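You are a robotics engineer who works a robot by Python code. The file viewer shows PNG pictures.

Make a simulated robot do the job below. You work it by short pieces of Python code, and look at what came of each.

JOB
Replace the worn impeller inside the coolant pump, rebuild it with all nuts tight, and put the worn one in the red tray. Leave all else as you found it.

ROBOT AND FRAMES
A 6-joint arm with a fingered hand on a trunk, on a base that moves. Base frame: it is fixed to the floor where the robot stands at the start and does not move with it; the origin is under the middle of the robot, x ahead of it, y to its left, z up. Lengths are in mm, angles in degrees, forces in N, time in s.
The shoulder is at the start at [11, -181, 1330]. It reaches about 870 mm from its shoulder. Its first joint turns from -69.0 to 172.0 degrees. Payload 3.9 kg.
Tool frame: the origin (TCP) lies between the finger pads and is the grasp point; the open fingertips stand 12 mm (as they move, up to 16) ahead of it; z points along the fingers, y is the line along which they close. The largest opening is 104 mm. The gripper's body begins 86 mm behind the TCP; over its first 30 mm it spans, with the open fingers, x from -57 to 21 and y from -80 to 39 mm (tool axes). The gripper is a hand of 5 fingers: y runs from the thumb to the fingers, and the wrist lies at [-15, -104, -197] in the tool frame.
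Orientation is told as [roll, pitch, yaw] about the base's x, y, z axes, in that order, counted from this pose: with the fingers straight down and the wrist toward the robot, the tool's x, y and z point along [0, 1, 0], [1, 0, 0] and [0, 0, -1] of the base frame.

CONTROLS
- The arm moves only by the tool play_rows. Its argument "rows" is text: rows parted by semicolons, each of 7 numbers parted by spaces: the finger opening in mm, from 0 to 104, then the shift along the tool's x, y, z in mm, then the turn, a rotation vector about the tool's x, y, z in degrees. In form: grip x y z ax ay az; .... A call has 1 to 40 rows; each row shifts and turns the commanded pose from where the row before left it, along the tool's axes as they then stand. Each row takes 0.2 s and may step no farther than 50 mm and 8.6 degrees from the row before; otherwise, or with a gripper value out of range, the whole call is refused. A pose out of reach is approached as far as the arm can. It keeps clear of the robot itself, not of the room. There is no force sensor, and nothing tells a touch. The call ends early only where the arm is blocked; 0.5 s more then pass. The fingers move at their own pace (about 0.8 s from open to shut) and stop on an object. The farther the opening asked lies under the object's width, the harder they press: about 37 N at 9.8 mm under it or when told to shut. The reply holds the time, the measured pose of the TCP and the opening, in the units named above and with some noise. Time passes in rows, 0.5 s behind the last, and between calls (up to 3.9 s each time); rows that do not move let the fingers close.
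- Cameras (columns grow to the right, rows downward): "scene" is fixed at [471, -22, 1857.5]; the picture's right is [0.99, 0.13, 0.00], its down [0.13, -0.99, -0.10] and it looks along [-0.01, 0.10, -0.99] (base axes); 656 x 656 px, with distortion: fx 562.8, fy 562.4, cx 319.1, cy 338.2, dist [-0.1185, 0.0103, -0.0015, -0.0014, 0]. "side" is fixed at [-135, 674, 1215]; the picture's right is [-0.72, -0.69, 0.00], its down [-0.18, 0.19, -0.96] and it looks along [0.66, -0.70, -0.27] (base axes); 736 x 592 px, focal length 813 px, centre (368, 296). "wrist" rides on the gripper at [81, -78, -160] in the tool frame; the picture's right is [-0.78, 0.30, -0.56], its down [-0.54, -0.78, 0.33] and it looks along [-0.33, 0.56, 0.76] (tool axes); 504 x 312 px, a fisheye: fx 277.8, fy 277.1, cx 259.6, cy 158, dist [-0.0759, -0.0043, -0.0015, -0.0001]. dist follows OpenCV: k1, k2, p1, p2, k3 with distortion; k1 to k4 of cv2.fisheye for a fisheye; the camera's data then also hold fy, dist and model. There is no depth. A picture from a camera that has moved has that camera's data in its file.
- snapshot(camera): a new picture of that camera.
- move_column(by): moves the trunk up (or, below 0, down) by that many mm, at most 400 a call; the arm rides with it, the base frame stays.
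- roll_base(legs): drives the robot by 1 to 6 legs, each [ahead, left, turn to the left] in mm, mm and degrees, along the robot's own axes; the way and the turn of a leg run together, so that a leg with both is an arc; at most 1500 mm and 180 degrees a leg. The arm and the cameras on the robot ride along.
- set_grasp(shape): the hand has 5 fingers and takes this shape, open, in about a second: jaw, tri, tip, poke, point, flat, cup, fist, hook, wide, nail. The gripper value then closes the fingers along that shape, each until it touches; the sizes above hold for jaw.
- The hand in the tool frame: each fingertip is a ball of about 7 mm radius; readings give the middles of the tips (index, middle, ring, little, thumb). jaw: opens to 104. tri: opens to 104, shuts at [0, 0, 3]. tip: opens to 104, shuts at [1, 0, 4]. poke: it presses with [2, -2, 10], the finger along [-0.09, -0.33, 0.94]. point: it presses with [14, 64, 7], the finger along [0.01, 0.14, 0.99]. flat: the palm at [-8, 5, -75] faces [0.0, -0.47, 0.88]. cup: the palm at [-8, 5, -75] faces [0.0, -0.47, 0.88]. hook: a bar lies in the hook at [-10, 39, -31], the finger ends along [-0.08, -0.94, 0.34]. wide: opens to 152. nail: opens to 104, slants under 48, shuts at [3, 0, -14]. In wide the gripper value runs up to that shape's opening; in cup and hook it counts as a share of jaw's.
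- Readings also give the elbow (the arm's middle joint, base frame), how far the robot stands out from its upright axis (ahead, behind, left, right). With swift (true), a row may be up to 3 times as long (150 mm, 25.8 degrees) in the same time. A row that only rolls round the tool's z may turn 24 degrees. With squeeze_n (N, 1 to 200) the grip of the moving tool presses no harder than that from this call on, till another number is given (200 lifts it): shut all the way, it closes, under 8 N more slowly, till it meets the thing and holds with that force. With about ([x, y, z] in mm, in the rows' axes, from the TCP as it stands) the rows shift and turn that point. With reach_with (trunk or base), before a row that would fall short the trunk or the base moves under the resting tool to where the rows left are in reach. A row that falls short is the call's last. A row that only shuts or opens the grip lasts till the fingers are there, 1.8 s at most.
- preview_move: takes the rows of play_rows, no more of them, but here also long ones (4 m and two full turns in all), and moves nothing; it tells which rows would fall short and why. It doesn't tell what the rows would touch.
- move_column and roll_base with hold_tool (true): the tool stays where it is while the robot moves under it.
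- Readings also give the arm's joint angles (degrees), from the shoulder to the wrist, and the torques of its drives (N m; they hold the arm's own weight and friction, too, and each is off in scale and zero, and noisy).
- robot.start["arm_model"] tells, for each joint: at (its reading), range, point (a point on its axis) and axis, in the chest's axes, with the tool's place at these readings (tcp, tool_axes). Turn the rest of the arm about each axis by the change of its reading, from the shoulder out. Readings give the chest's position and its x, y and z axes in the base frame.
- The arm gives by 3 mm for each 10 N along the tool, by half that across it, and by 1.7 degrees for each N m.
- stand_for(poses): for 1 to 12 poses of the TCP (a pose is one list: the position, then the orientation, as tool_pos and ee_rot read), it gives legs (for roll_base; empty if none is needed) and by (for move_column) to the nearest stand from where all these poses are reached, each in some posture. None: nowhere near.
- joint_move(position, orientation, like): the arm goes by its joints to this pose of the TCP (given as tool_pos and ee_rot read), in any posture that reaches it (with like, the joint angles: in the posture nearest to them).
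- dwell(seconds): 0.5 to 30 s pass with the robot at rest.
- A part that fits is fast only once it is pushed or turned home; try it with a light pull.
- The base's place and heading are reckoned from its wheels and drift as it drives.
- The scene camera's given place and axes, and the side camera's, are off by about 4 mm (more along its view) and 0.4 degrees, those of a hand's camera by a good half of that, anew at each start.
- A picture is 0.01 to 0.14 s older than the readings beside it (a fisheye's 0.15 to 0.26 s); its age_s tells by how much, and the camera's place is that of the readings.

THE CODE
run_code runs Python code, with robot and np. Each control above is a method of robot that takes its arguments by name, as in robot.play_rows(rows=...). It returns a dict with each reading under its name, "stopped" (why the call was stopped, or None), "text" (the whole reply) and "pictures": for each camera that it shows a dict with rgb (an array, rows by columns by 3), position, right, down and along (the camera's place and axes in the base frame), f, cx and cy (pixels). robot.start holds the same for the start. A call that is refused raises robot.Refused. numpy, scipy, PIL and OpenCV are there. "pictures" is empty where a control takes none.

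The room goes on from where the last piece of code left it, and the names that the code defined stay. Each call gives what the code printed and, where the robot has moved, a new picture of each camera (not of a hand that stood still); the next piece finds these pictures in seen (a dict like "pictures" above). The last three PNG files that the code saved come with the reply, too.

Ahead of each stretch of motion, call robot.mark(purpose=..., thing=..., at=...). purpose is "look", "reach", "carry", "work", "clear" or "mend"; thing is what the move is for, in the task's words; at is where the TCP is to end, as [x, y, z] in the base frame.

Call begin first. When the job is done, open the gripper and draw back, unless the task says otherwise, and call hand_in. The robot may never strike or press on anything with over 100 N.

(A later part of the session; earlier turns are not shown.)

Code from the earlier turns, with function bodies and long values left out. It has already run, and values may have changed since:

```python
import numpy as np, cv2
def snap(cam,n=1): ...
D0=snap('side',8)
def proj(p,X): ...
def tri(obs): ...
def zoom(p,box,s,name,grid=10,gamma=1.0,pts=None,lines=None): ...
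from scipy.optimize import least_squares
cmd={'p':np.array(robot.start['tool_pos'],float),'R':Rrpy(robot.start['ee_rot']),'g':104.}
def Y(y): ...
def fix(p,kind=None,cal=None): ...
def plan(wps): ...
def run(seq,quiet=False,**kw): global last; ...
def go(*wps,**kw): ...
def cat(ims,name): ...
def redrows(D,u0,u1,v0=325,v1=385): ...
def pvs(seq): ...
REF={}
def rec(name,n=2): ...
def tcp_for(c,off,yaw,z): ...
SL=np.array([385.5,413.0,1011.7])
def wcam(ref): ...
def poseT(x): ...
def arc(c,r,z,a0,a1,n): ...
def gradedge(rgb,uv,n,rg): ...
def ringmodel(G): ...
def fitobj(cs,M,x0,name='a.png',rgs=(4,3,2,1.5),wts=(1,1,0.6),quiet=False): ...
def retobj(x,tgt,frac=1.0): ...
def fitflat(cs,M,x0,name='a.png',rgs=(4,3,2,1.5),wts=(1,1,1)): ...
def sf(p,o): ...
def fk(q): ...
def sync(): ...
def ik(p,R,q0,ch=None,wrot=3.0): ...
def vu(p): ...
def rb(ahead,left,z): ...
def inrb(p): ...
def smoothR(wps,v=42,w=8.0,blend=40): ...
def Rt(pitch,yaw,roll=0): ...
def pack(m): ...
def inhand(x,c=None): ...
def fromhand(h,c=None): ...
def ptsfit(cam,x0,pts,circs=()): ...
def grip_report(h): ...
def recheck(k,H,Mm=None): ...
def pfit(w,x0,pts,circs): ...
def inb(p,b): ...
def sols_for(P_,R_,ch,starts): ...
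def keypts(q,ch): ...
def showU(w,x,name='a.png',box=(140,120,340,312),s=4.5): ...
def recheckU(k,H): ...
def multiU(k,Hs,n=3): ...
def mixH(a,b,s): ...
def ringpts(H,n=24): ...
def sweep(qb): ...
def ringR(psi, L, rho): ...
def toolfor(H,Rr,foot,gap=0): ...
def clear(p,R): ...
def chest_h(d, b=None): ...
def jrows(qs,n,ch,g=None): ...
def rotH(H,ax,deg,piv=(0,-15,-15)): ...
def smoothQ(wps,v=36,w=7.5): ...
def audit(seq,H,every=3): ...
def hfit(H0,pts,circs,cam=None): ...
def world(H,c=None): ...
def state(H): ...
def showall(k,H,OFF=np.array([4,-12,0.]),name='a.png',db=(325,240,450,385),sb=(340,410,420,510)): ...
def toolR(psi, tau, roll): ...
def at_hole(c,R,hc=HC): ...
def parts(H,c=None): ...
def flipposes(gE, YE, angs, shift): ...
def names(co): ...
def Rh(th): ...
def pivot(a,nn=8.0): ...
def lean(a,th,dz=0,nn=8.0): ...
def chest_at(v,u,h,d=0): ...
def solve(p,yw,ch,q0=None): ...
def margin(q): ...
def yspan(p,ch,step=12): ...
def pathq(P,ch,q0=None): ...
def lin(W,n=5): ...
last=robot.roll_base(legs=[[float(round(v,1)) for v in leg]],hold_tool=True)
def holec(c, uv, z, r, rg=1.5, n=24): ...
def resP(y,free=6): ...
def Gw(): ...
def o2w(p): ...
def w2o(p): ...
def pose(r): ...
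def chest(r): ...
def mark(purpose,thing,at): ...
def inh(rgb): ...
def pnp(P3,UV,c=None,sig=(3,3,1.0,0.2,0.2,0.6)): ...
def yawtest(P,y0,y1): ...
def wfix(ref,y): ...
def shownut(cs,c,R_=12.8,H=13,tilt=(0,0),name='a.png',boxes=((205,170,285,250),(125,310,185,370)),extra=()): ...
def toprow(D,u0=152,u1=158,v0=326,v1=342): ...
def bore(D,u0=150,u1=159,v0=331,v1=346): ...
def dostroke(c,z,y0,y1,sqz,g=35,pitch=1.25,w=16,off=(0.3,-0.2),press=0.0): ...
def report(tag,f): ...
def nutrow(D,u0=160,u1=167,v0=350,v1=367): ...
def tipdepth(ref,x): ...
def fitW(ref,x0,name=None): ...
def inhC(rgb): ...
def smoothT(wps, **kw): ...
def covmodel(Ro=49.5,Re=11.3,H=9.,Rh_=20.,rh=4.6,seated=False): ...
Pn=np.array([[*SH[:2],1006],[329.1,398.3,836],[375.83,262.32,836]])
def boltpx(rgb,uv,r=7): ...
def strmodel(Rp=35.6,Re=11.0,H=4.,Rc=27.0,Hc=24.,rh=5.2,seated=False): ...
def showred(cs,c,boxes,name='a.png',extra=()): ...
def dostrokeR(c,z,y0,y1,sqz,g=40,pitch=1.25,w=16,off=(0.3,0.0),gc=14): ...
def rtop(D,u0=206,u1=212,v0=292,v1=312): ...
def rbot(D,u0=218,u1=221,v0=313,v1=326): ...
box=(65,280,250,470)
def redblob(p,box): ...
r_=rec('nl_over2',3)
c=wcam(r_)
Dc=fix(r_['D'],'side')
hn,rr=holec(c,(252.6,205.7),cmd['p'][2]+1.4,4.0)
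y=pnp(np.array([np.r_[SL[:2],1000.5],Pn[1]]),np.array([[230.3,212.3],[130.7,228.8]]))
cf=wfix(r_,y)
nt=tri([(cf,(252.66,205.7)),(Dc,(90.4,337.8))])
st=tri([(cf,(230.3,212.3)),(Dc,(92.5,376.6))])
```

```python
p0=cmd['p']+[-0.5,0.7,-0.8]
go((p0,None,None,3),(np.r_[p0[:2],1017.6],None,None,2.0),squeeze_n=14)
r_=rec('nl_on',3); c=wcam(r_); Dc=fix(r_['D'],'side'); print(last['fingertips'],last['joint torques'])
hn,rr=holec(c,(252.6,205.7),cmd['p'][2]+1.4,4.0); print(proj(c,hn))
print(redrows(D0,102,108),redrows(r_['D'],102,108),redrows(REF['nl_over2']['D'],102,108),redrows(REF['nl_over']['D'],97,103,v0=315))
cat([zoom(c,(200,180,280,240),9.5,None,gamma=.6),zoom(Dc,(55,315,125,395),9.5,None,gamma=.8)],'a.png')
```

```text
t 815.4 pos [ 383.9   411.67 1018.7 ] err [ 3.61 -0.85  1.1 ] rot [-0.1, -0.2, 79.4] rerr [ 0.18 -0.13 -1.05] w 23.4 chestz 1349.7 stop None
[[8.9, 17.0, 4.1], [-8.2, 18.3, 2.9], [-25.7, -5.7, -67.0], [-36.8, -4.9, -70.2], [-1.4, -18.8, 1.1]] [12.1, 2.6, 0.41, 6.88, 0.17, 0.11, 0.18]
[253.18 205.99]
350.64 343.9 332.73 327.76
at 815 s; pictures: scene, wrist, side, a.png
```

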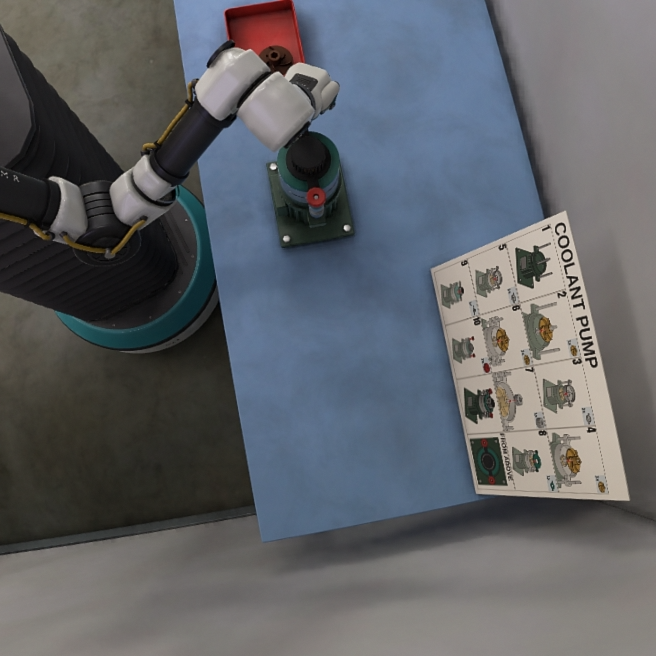

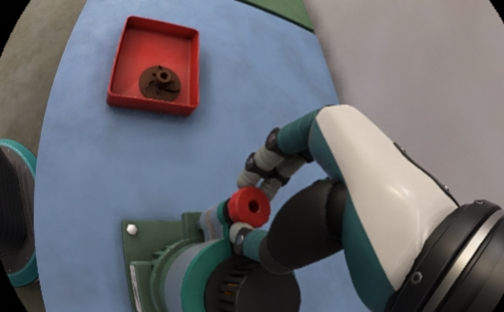

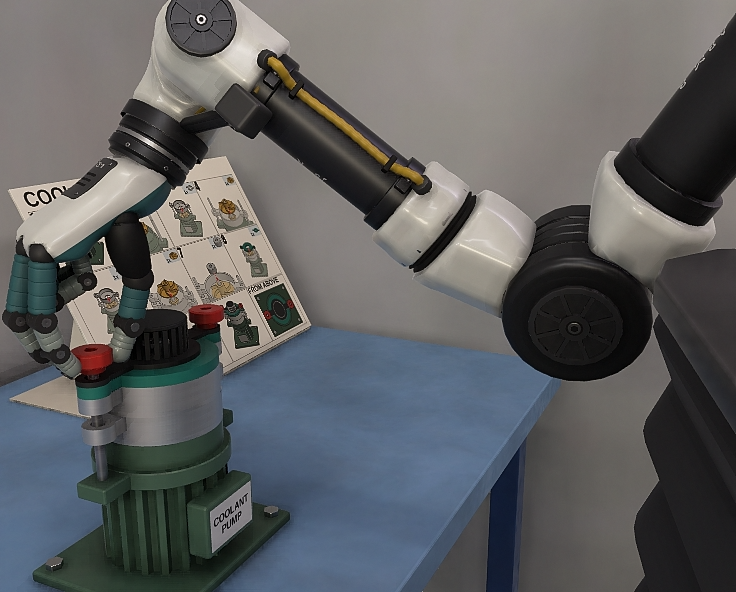

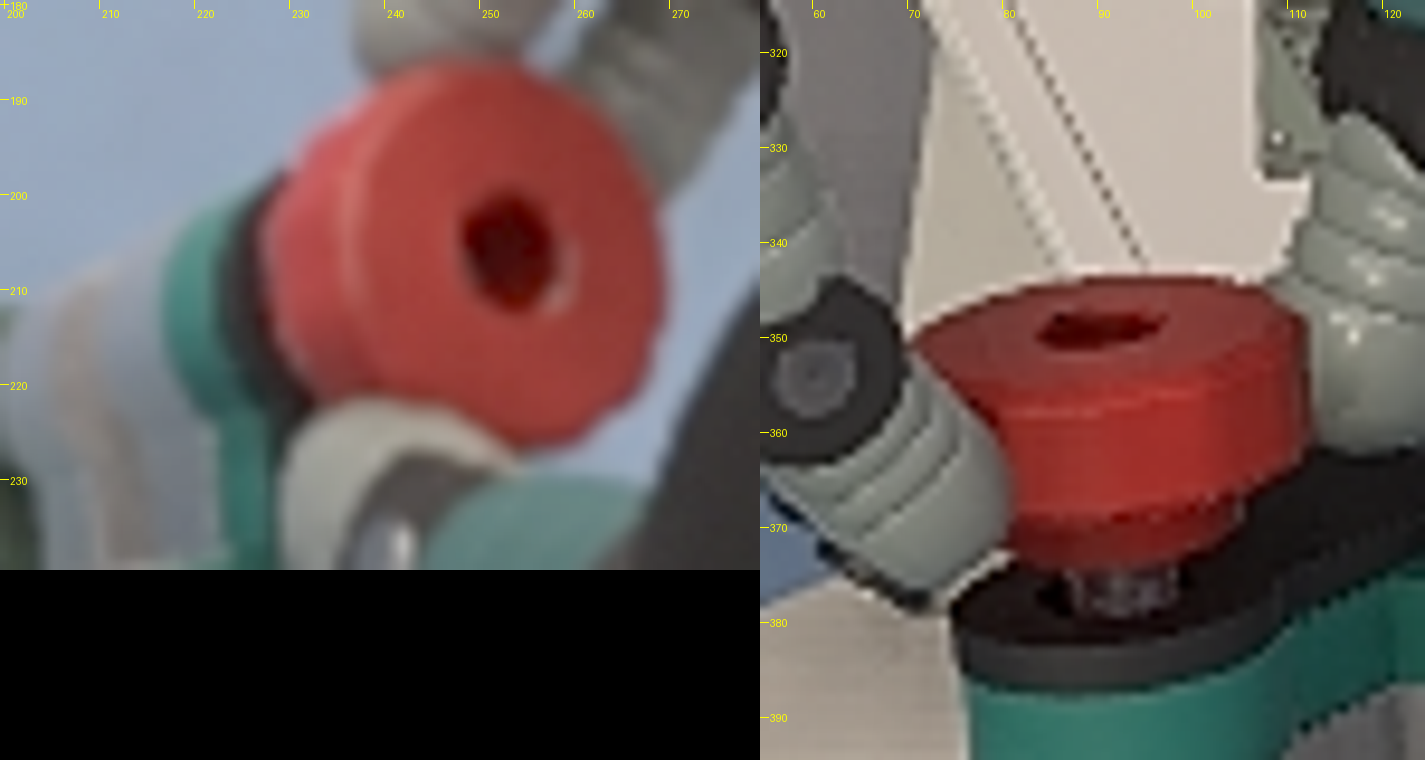

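```python
print(hn, cmd['R'].T@(hn-cmd['p']))
offL=(cmd['R'].T@(hn-cmd['p']))[:2]
AXL=hn[:2]+[0.4,0.1]
z0=cmd['p'][2]
mark('work','left nut',tcp_for(AXL,offL,1,z0-0.6))
wps=[(tcp_for(hn[:2]+(AXL-hn[:2])*k/8,offL,80-79*k/8,z0-0.6*k/8),80-79*k/8,None,None,10) for k in range(1,9)]
seq=plan(wps)
if pvs(seq): run(seq,squeeze_n=16)
fL=lambda D:redrows(D,102,108)
D=report('first',fL); r_=rec('nl_1'); print(last['fingertips'])
cat([zoom(r_['W'],(200,170,290,240),8,None,gamma=.6),zoom(r_['D'],(55,315,135,395),9,None,gamma=.8)],'a.png')
```

```text
[ 382.03  413.5  1019.  ] [-1.54  1.26 -1.4 ]
8 would fall short: row 8 (row 8: the arm would meet the robot's body; short by 0.0 mm and 6.0 degrees; the last pose is in reach with the trunk moved by -100.0 mm; with reach_with the robot looks for a place from which the rows are in reach)
first t 815.4 row 343.92 z 1018.7 w 23.4 ctr [-1.   0.5] 19.3 yaw [-0.1, -0.2, 79.4] tau [6.88, 0.17, 0.11, 0.18]
[[8.9, 17.0, 4.1], [-8.2, 18.3, 2.9], [-25.7, -5.7, -67.0], [-36.8, -4.9, -70.2], [-1.4, -18.8, 1.1]]
at 815 s; pictures: scene, wrist, side, a.png
```

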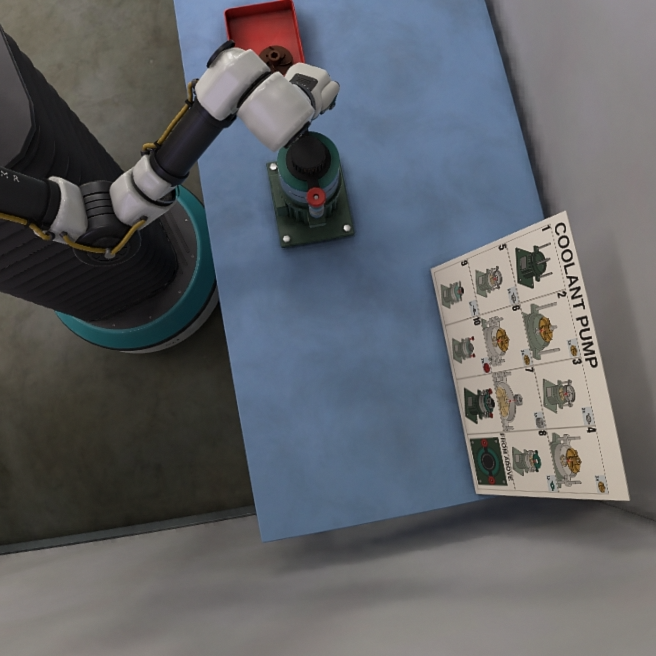

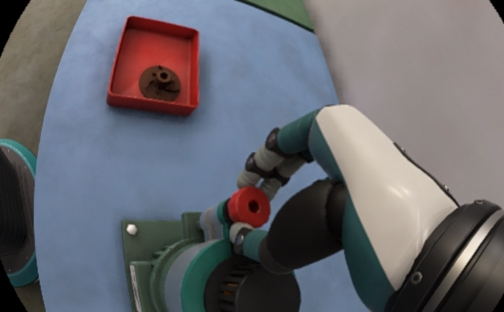

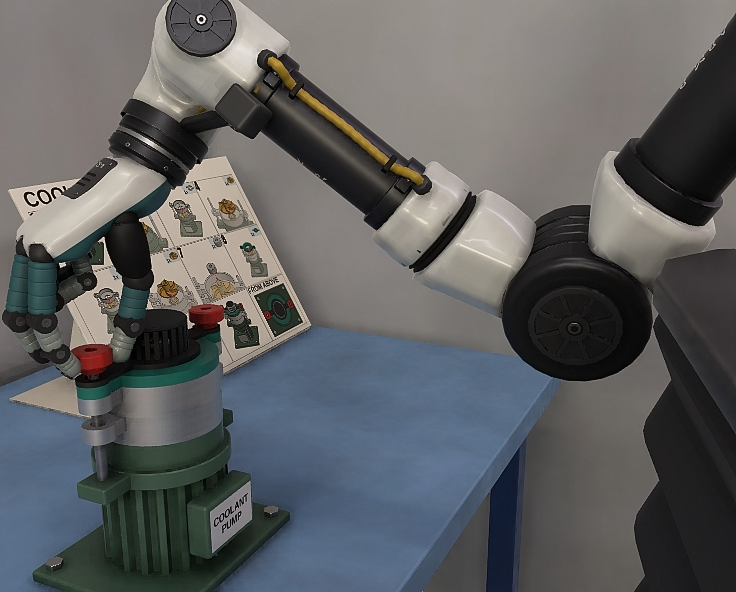

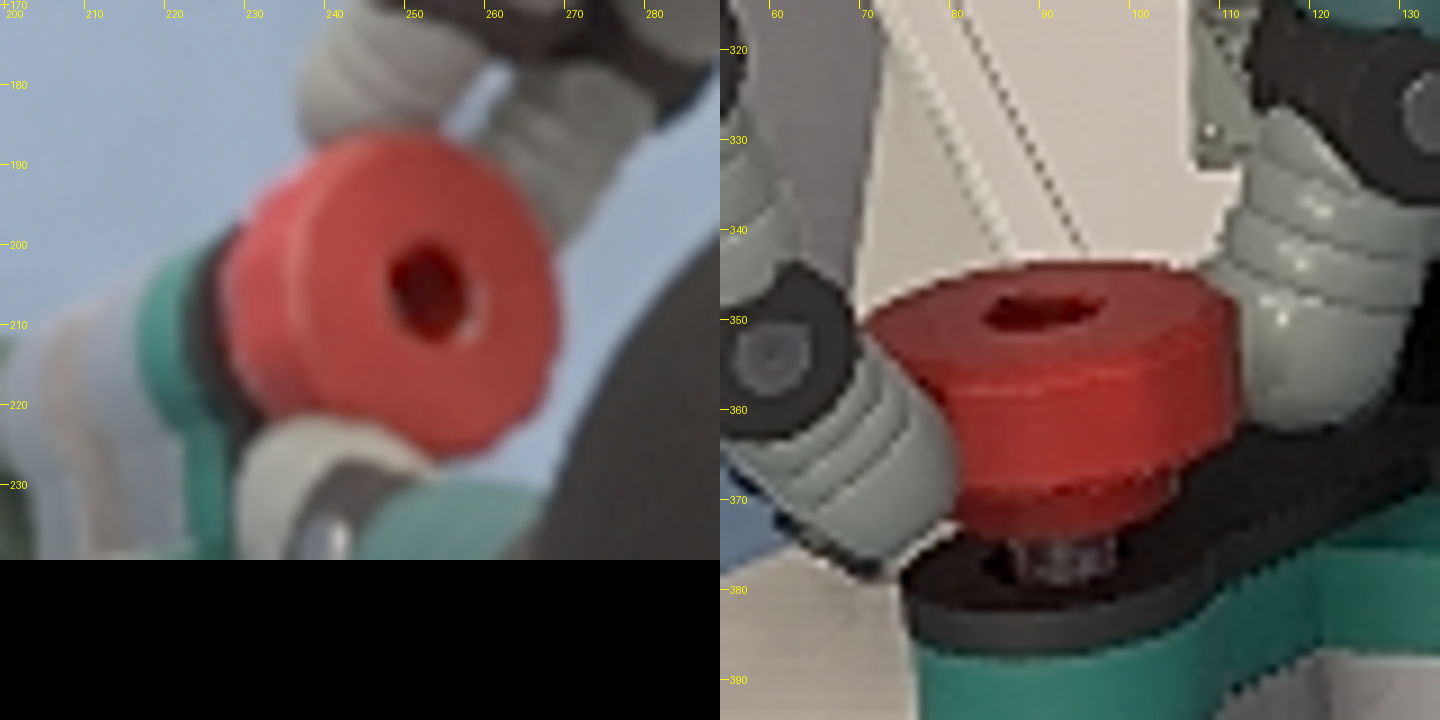

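```python
mark('work','left nut',tcp_for(AXL,offL,10,z0-0.6))
wps=[(tcp_for(hn[:2]+(AXL-hn[:2])*k/7,offL,80-70*k/7,z0-0.6*k/7),80-70*k/7,None,None,10.1) for k in range(1,8)]
seq=plan(wps)
if pvs(seq): run(seq,squeeze_n=16)
D=report('first',fL); r_=rec('nl_1'); print(last['fingertips'])
cat([zoom(r_['W'],(200,170,290,240),8,None,gamma=.6),zoom(r_['D'],(55,315,135,395),9,None,gamma=.8)],'a.png')
pvs(plan([(None,150,None,None,5)]))
```

```text
7 every row is in reach
t 817.2 pos [ 384.11  412.87 1017.7 ] err [ 3.2  -2.03  0.7 ] rot [0.0, -0.4, 9.8] rerr [ 0.07 -0.39 -0.65] w 21.5 chestz 1350.6 stop None
first t 817.2 row 326.5 z 1017.7 w 21.5 ctr [-1.4 -0. ] 19.9 yaw [0.0, -0.4, 9.8] tau [5.27, -0.08, 0.32, 0.2]
[[8.9, 17.0, 4.1], [-8.7, 18.5, 4.3], [-25.7, -5.7, -67.0], [-36.8, -4.9, -70.2], [-1.2, -19.9, 3.5]]
28 would fall short: row 24, 25, 26, 27, 28 (row 24: joint 5 at its end (1 is at the shoulder); short by 1.0 mm and 5.0 degrees; no clear posture reaches the last pose from here; it does with the base 100.0 mm ahead and 0.0 to the left; it does with the tool turn
at 817 s; pictures: scene, wrist, side, a.png
```

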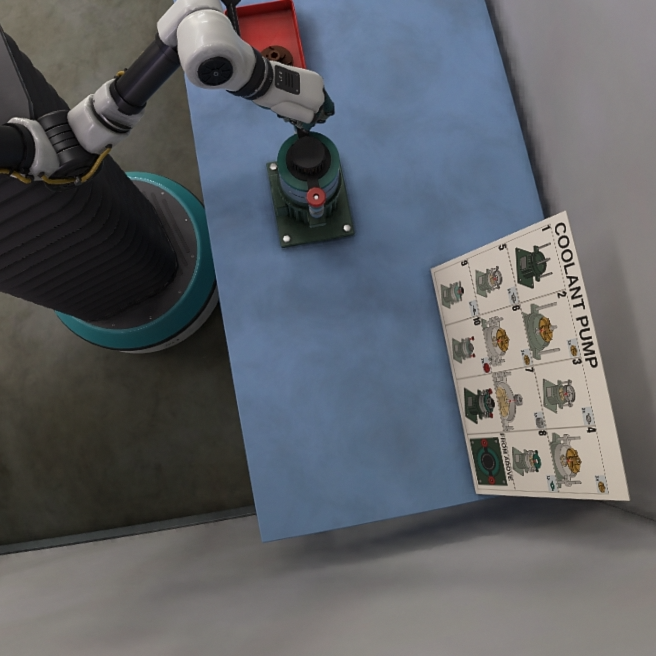

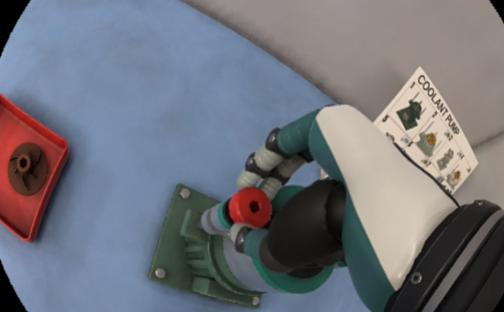

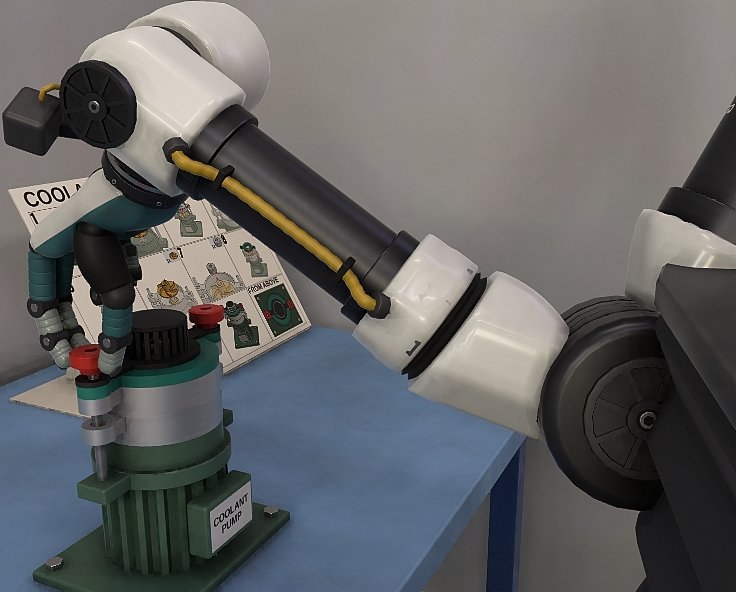

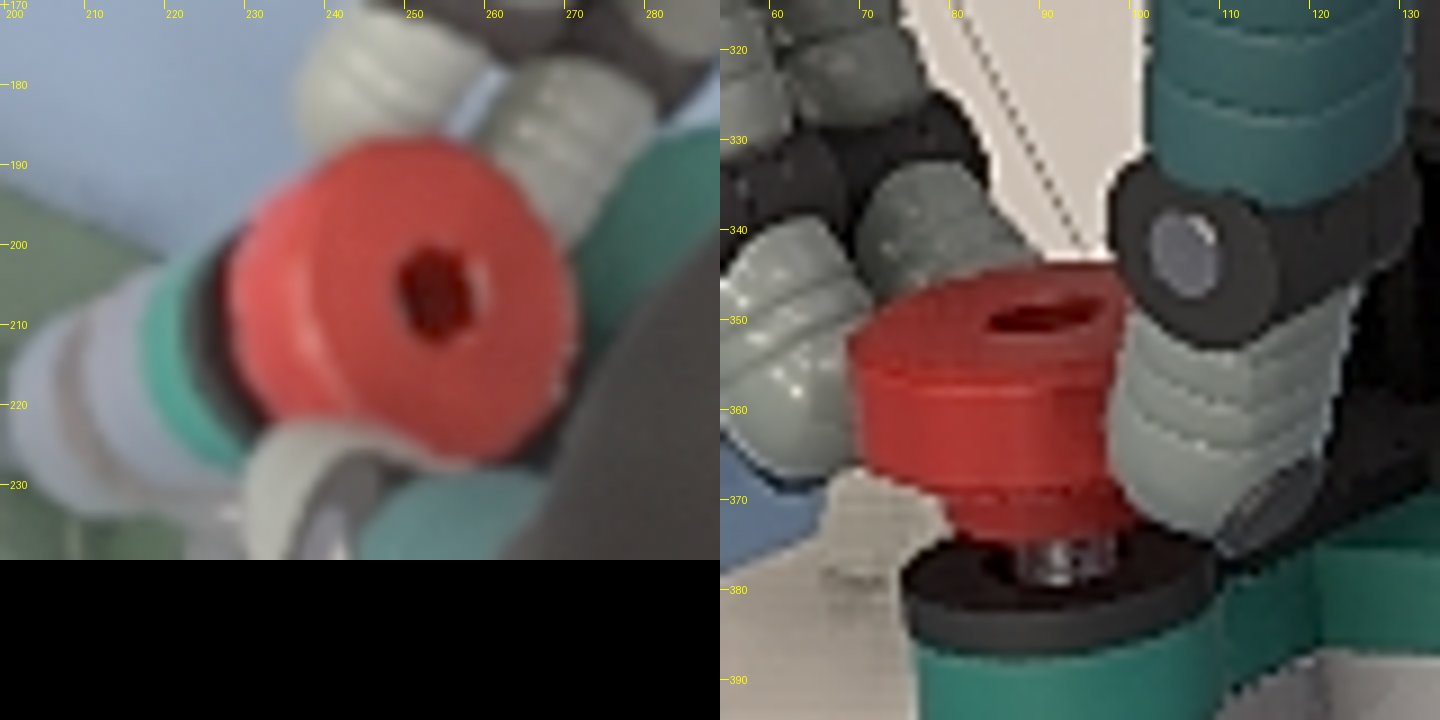

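```python
c=wcam(r_); hn2,_=holec(c,(253.8,206.3),cmd['p'][2]+2.0,4.0); print(hn2)
fL=lambda D:redrows(D,91,96,v0=336)
print(fL(D0),fL(REF['nl_on']['D']),fL(r_['D']))
AXL=np.array([382.5,413.7])
zL=1017.0
mark('work','left nut',np.r_[AXL,zL-0.4])
dostrokeR(AXL,zL,120,10,18,w=13)
D=report('s2',fL); r_=rec('nl_2'); print(last['fingertips'])
cat([zoom(r_['W'],(200,170,290,240),8,None,gamma=.6),zoom(r_['D'],(55,315,135,395),9,None,gamma=.8)],'a.png')
```

```text
[ 382.35  413.17 1019.  ]
349.68 343.5 343.67
s2 t 823.3 row 344.51 z 1017.9 w 18.7 ctr [ 0.9 -0.8] 19.5 yaw [0.1, -0.5, 9.6] tau [6.99, -0.66, 0.95, 0.17]
[[8.9, 17.0, 4.1], [-9.8, 15.5, 3.2], [-24.5, -3.0, -66.4], [-37.0, -4.8, -70.9], [0.8, -20.3, 3.6]]
at 823 s; pictures: scene, wrist, side, a.png
```

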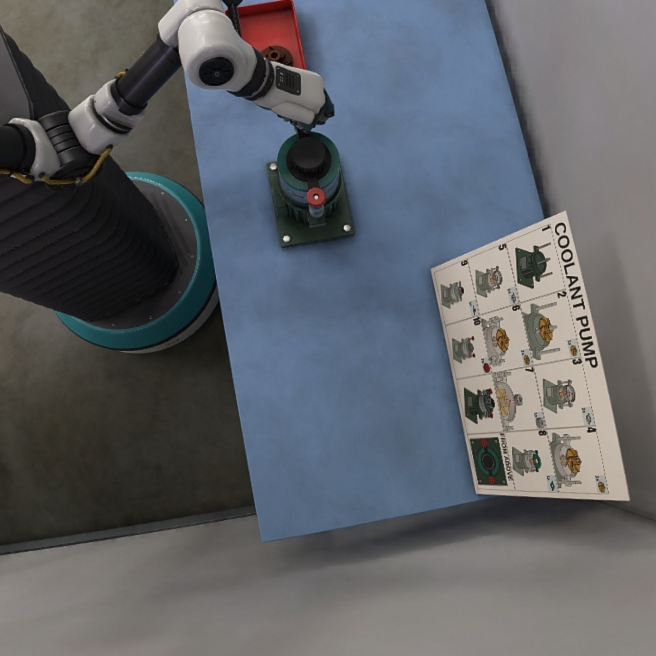

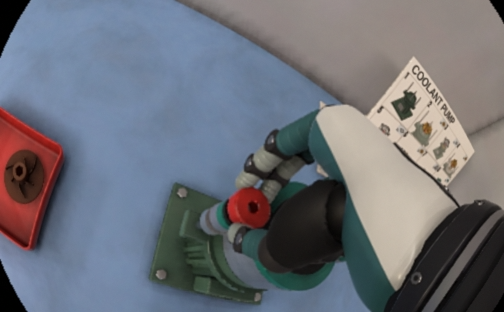

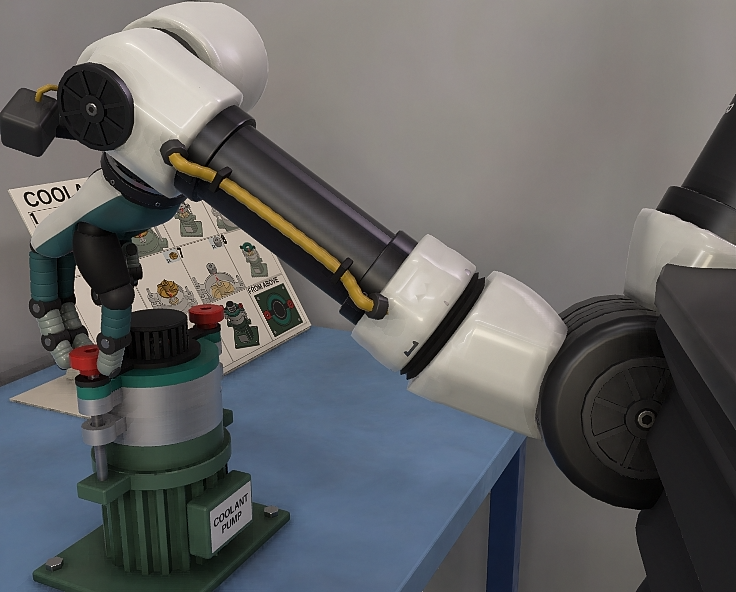

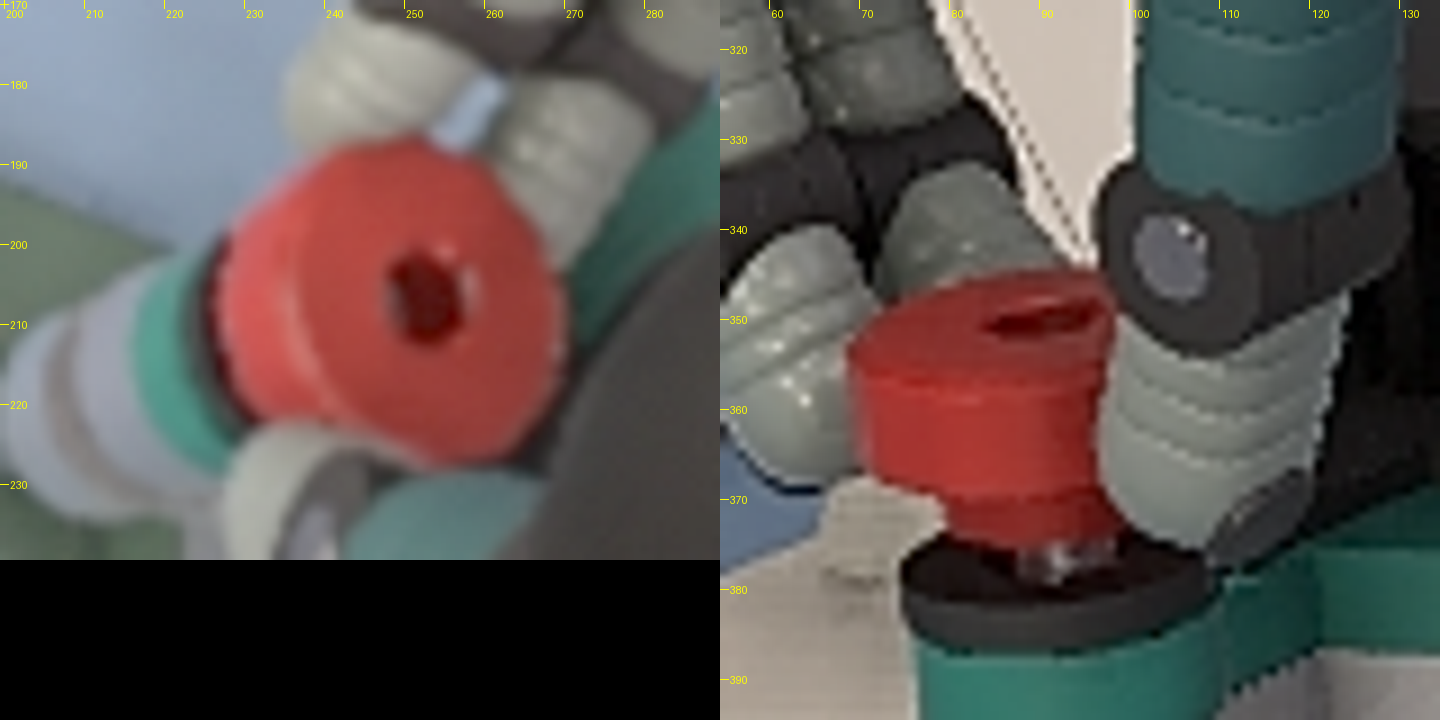

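```python
def cbot(D,u0=83,u1=88,v0=368,v1=386):
    a=D['rgb'][v0:v1,u0:u1].astype(float); m=(a[...,0]-a[...,1]).mean(1); return np.round(m[:18]).astype(int)
mark('work','left nut',np.r_[AXL,zL-1.9])
for k in range(4):
    zL-=0.38
    dostrokeR(AXL,zL,120,10,18,w=14.6)
    D=report('s%d'%(k+3),fL); print(last['fingertips'][0],last['fingertips'][1],last['fingertips'][4])
cat([zoom(D0,(55,315,135,405),8,None,gamma=.8),zoom(D,(55,315,135,405),8,None,gamma=.8)],'a.png')
```

```text
s3 t 829.0 row 344.74 z 1016.1 w 19.8 ctr [-1.4 -0.5] 19.4 yaw [0.1, -0.3, 9.3] tau [7.4, -1.13, 1.03, 0.13]
[8.7, 16.0, 4.4] [-9.1, 17.2, 3.3] [-1.3, -19.9, 3.1]
s4 t 834.8 row 345.47 z 1015.8 w 18.6 ctr [-1.5 -0.2] 19.1 yaw [0.1, -0.3, 9.6] tau [6.85, -1.06, 0.94, 0.12]
[8.7, 16.0, 4.4] [-10.4, 16.7, 4.3] [-1.0, -19.3, 3.2]
s5 t 840.5 row 345.97 z 1016.7 w 19.4 ctr [-0.5  0.3] 19.1 yaw [0.0, -0.3, 9.4] tau [6.52, -0.4, 0.83, 0.13]
[10.2, 16.1, 3.3] [-9.8, 17.0, 3.9] [-1.5, -18.8, 3.1]
s6 t 846.1 row 346.44 z 1016.4 w 18.9 ctr [-0.7 -0.7] 19.1 yaw [0.1, -0.4, 9.7] tau [6.81, -0.95, 0.58, 0.06]
[9.0, 15.8, 3.7] [-9.2, 16.5, 4.2] [-0.8, -19.8, 2.8]
at 846 s; pictures: scene, wrist, side, a.png
```

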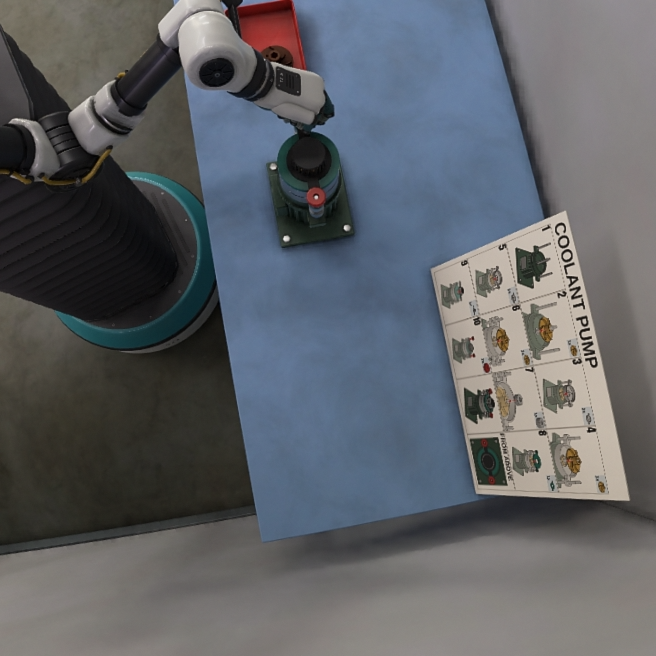

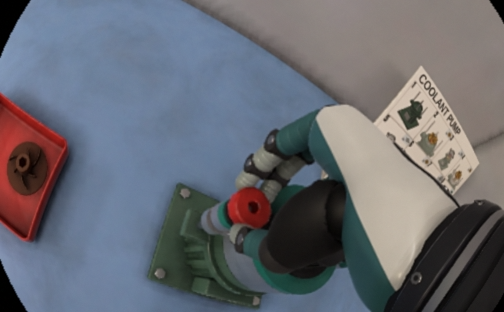

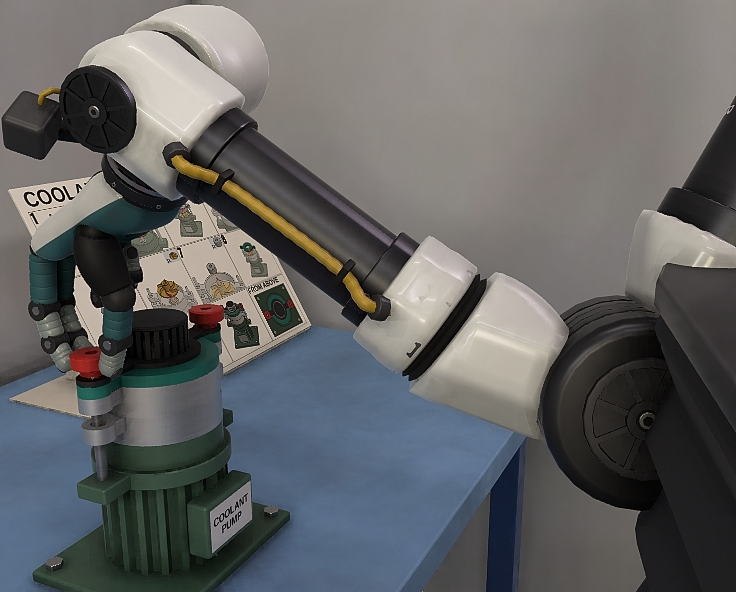

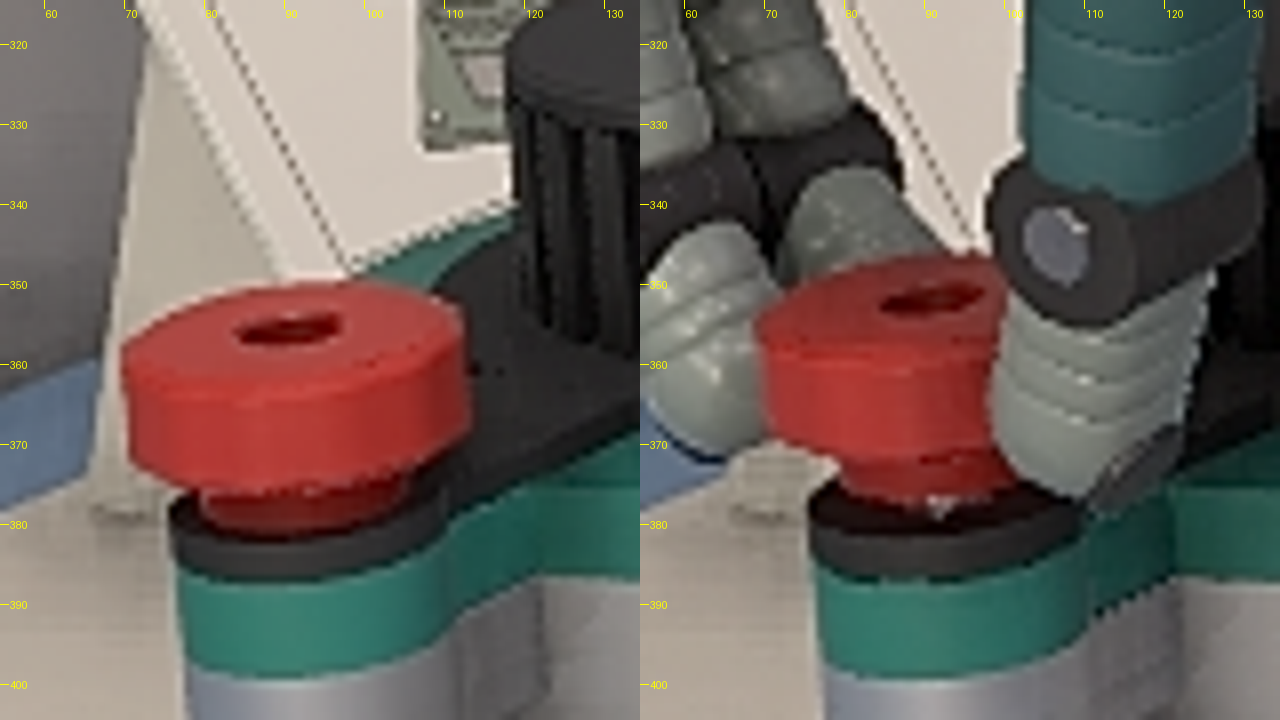

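```python
mark('work','left nut',np.r_[AXL,1013.1])
for k in range(6):
    zL=max(zL-0.36,1013.5)
    dostrokeR(AXL,zL,120,10,20,w=14.6)
    D=report('s%d'%(k+7),fL); print(last['fingertips'][0],last['fingertips'][1],last['fingertips'][4])
    if fL(D)>349.3 or last['fingertips'][4][0]<-5: break
D=snap('side',3)
cat([zoom(D0,(55,315,135,405),8,None,gamma=.8),zoom(D,(55,315,135,405),8,None,gamma=.8)],'a.png')
```

```text
s7 t 851.8 row 346.79 z 1016.1 w 18.9 ctr [-1.1 -0.6] 19.2 yaw [0.3, -0.2, 9.8] tau [6.83, -0.81, 0.72, 0.05]
[9.0, 15.8, 3.7] [-8.8, 17.1, 3.2] [-0.8, -19.8, 2.8]
s8 t 857.3 row 347.42 z 1015.5 w 19.3 ctr [-0.9 -0.8] 19.6 yaw [0.3, -0.4, 9.5] tau [7.4, -0.53, 1.31, 0.26]
[10.0, 15.5, 3.5] [-8.3, 17.4, 4.2] [0.0, -20.4, 2.5]
s9 t 863.1 row 347.84 z 1015.0 w 19.7 ctr [-0.2 -0.3] 18.8 yaw [0.1, -0.2, 9.7] tau [7.14, -0.99, 0.88, 0.11]
[10.0, 15.5, 3.5] [-9.7, 15.9, 3.7] [-1.5, -19.0, 2.0]
s10 t 869.0 row 348.24 z 1014.7 w 19.0 ctr [-2.4 -0.2] 19.0 yaw [0.2, -0.3, 9.7] tau [6.43, -0.66, 0.7, 0.07]
[8.9, 15.1, 4.6] [-9.4, 17.5, 3.3] [-0.1, -19.0, 1.6]
s11 t 874.8 row 348.86 z 1014.4 w 20.2 ctr [-0.1 -0.4] 18.6 yaw [0.1, -0.2, 9.6] tau [6.84, -0.67, 0.6, 0.1]
[8.8, 15.9, 4.0] [-9.2, 15.8, 2.3] [-0.1, -19.0, 1.6]
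s12 t 881.2 row 349.35 z 1014.7 w 18.3 ctr [-0.7 -0.5] 19.8 yaw [-0.2, -0.3, 9.8] tau [6.35, -0.28, 0.8, 0.07]
[9.8, 16.2, 3.9] [-10.0, 16.9, 3.9] [0.2, -20.3, 2.1]
at 881 s; pictures: scene, wrist, side, a.png
```

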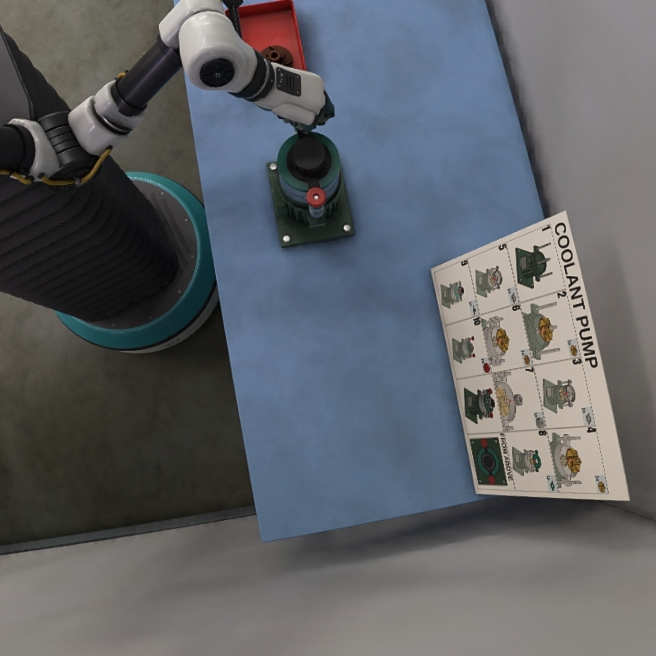

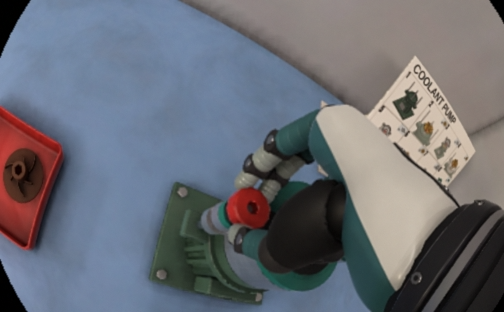

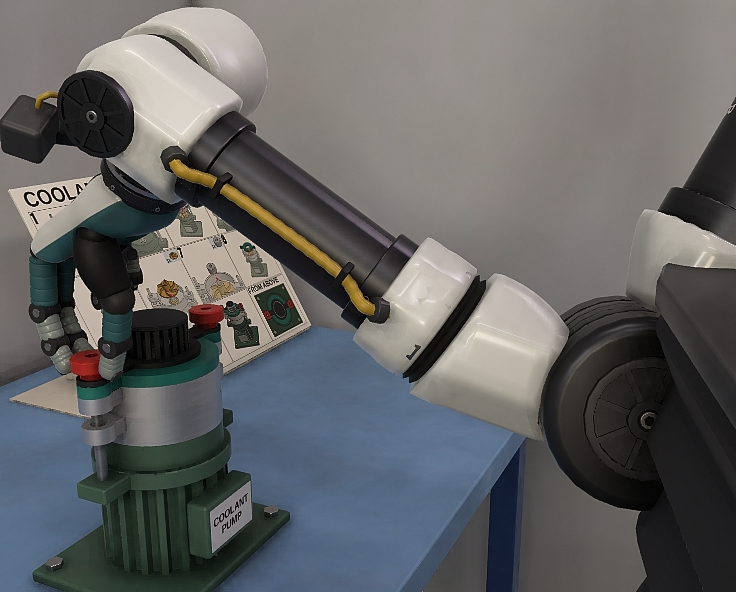

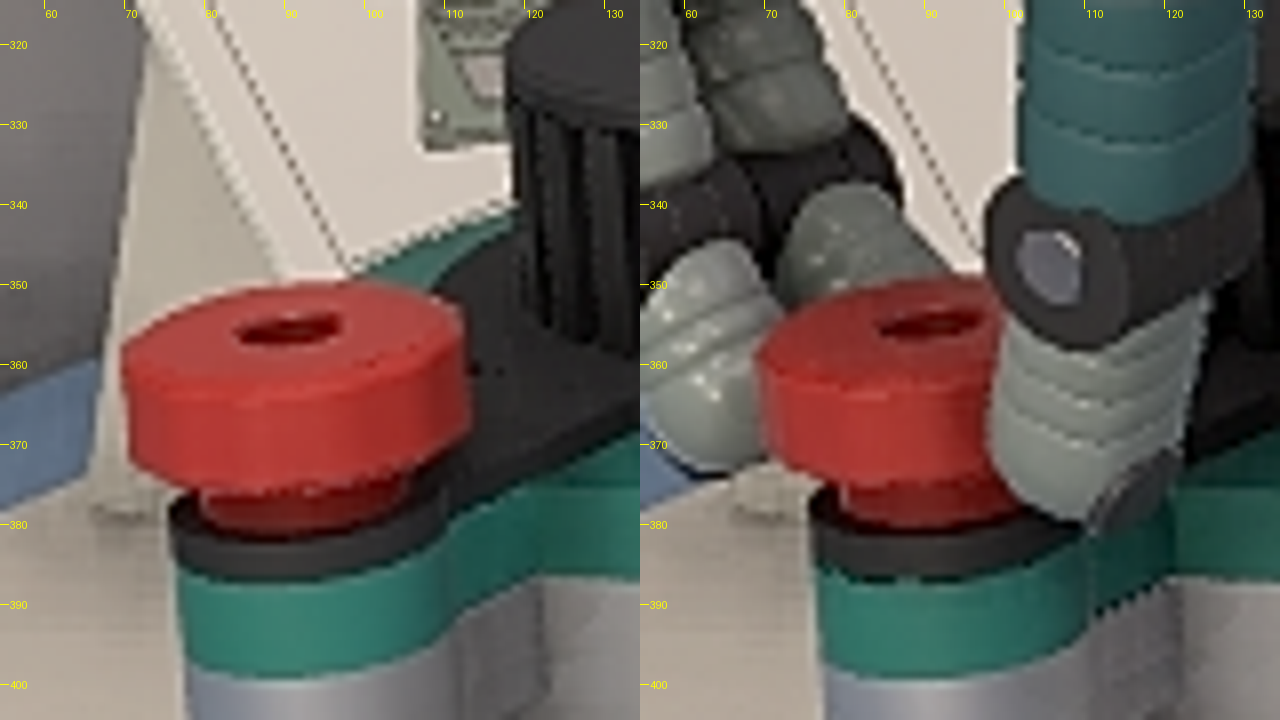

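```python
mark('work','left nut',np.r_[AXL,1013.1])
dostrokeR(AXL,1013.5,120,10,36,w=11,gc=12)
D=report('s13',fL); print(last['fingertips'][0],last['fingertips'][1],last['fingertips'][4])
D=snap('side',4); print(fL(D),rtop(D),rbot(D))
cat([zoom(D0,box,4,None,gamma=0.8),zoom(D,box,4,None,gamma=0.8)],'b.png')
cat([zoom(D0,(55,315,135,405),8,None,gamma=.8),zoom(D,(55,315,135,405),8,None,gamma=.8)],'a.png')
```

```text
s13 t 887.4 row 349.35 z 1013.3 w 17.9 ctr [ 2.3 -0.5] 18.1 yaw [-0.1, -0.2, 9.7] tau [6.83, 1.23, 1.28, 0.47]
[8.8, 16.4, 5.1] [-8.6, 13.9, 3.1] [-1.3, -18.2, 2.8]
349.35 303.47 321.47
at 887 s; pictures: scene, wrist, side, b.png, a.png
```

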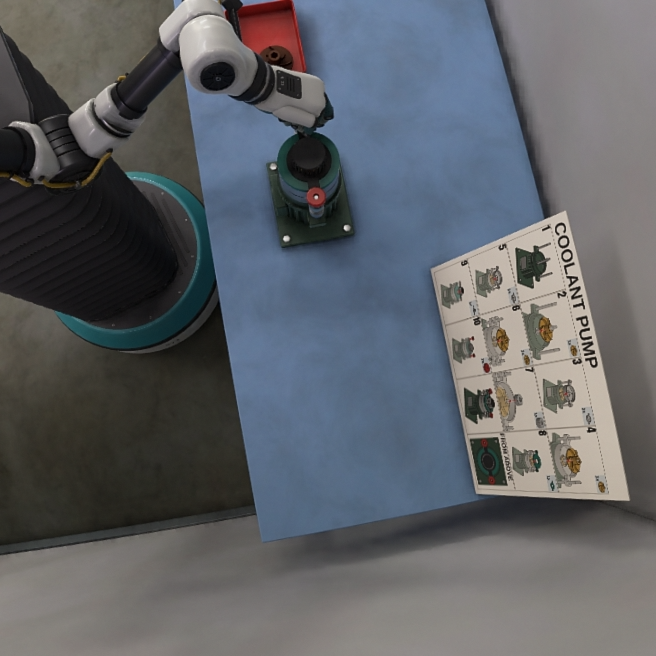

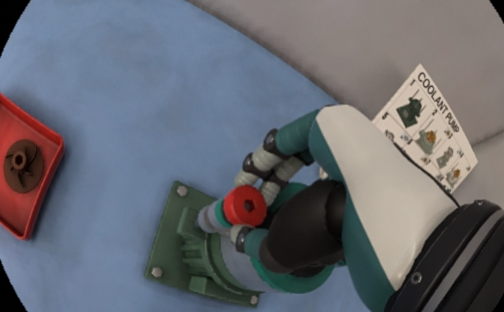

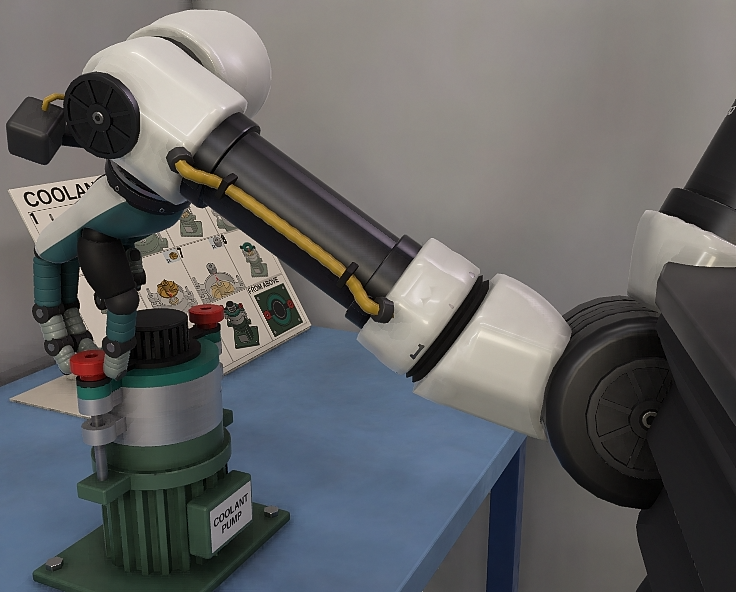

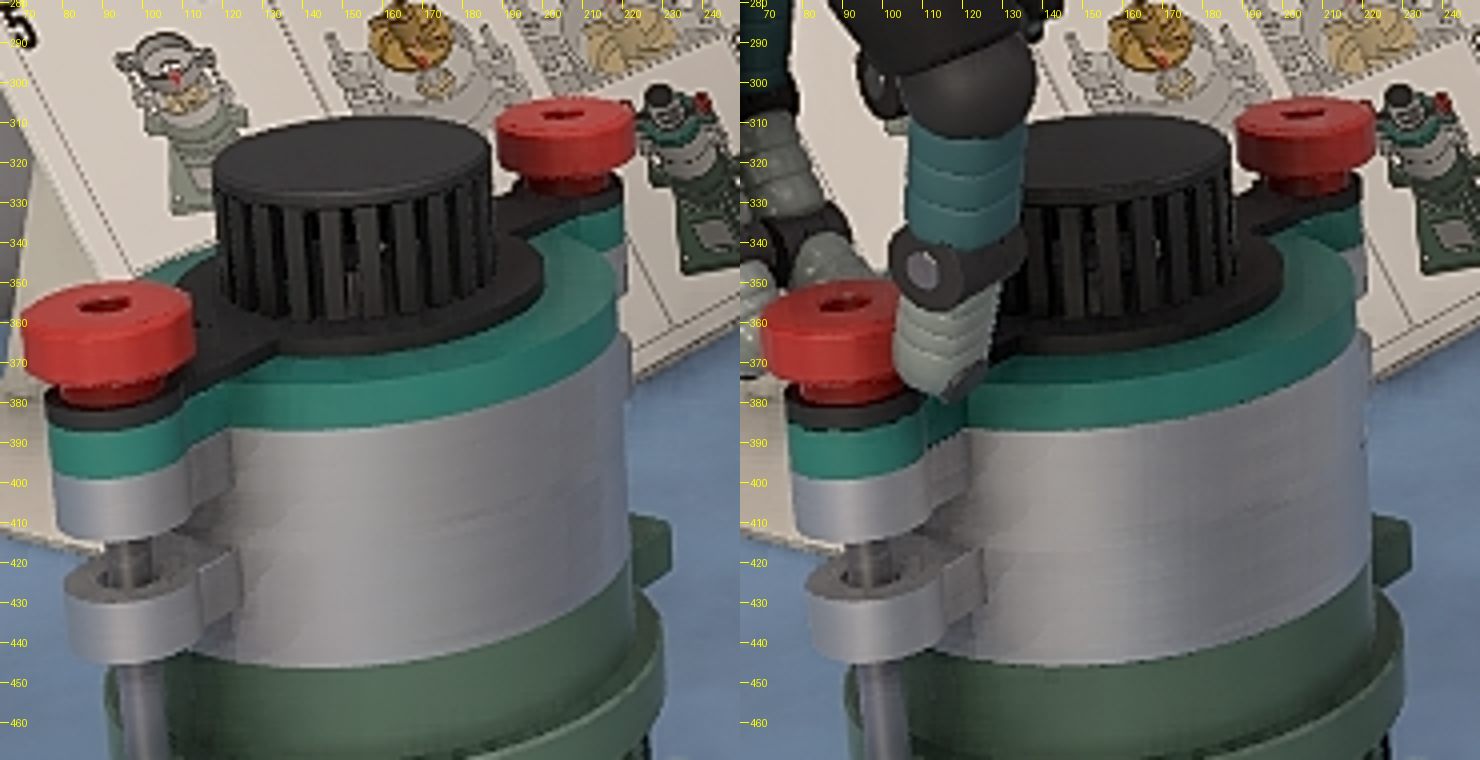

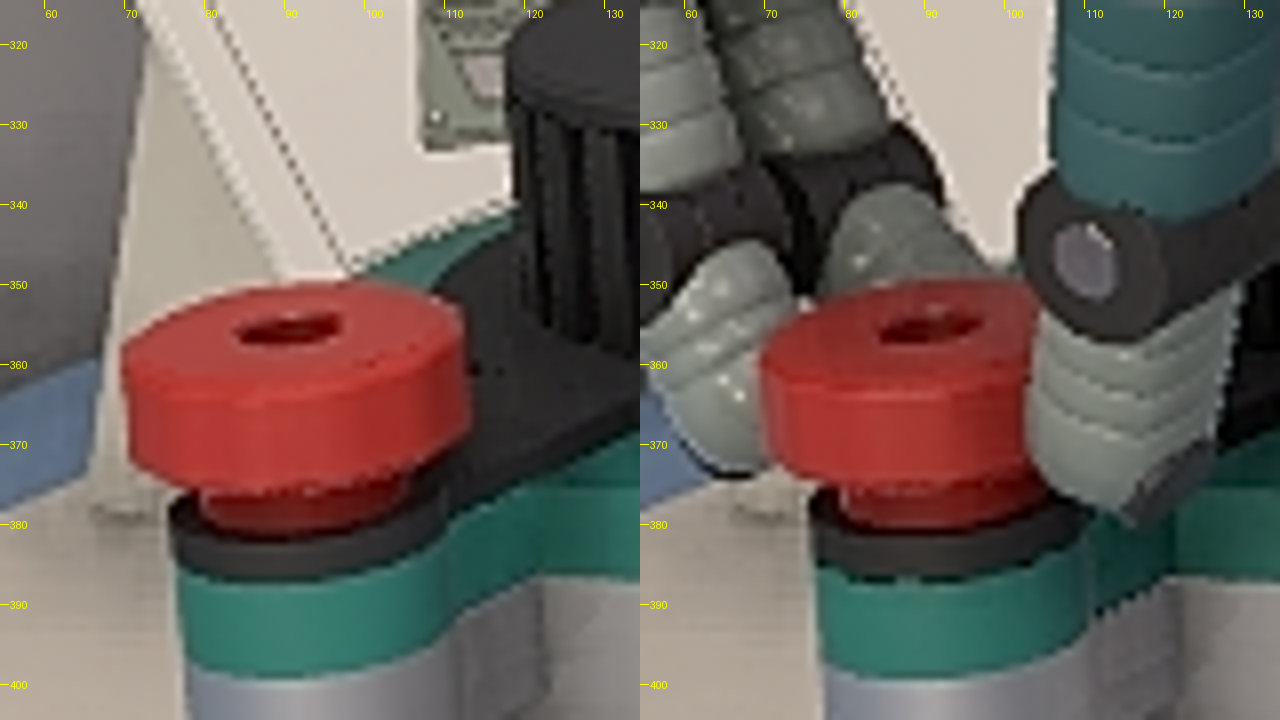

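```python
from scipy.ndimage import shift as ndshift, gaussian_filter
def reg(A,B,b):
    # shift (du,dv) of B relative to A in box b, with a colour gain/offset fit
    u0,v0,u1,v1=b; m=4
    a=gaussian_filter(A['rgb'][v0-m:v1+m,u0-m:u1+m].astype(float),(0.6,0.6,0)); bb=gaussian_filter(B['rgb'][v0-m:v1+m,u0-m:u1+m].astype(float),(0.6,0.6,0))
    def res(x):
        s=ndshift(bb,(-x[1],-x[0],0),order=3,mode='nearest')[m:-m,m:-m]; t=a[m:-m,m:-m]; out=[]
        for k in range(3):
            Am=np.c_[s[...,k].ravel(),np.ones(s[...,k].size)]; w=np.linalg.lstsq(Am,t[...,k].ravel(),rcond=None)[0]; out.append(Am@w-t[...,k].ravel())
        return np.concatenate(out)
    return np.round(least_squares(res,[0.01,0.01],diff_step=None,x_scale=0.3).x,2)
BX=dict(Lhole=(82,353,99,360),Lcollar=(80,373,100,384),LearStr=(78,383,100,391),Lcover=(80,395,104,403),base=(100,438,150,452),Rnut=(192,300,222,318),Rcollar=(196,321,218,331),Rear=(206,330,221,345),cap=(150,305,186,334))
def regall(D): print({k:tuple(float(v) for v in reg(D0,D,b)) for k,b in BX.items()})
D13=D; regall(D13)
```

```text
{'Lhole': (-0.04, -0.38), 'Lcollar': (-0.45, -0.49), 'LearStr': (0.21, 0.04), 'Lcover': (-1.13, 0.16), 'base': (0.36, -0.51), 'Rnut': (-0.04, -0.08), 'Rcollar': (0.33, -0.02), 'Rear': (-0.91, -0.1), 'cap': (-0.13, -0.33)}
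at 887 s; pictures: none, as the robot has not moved
```

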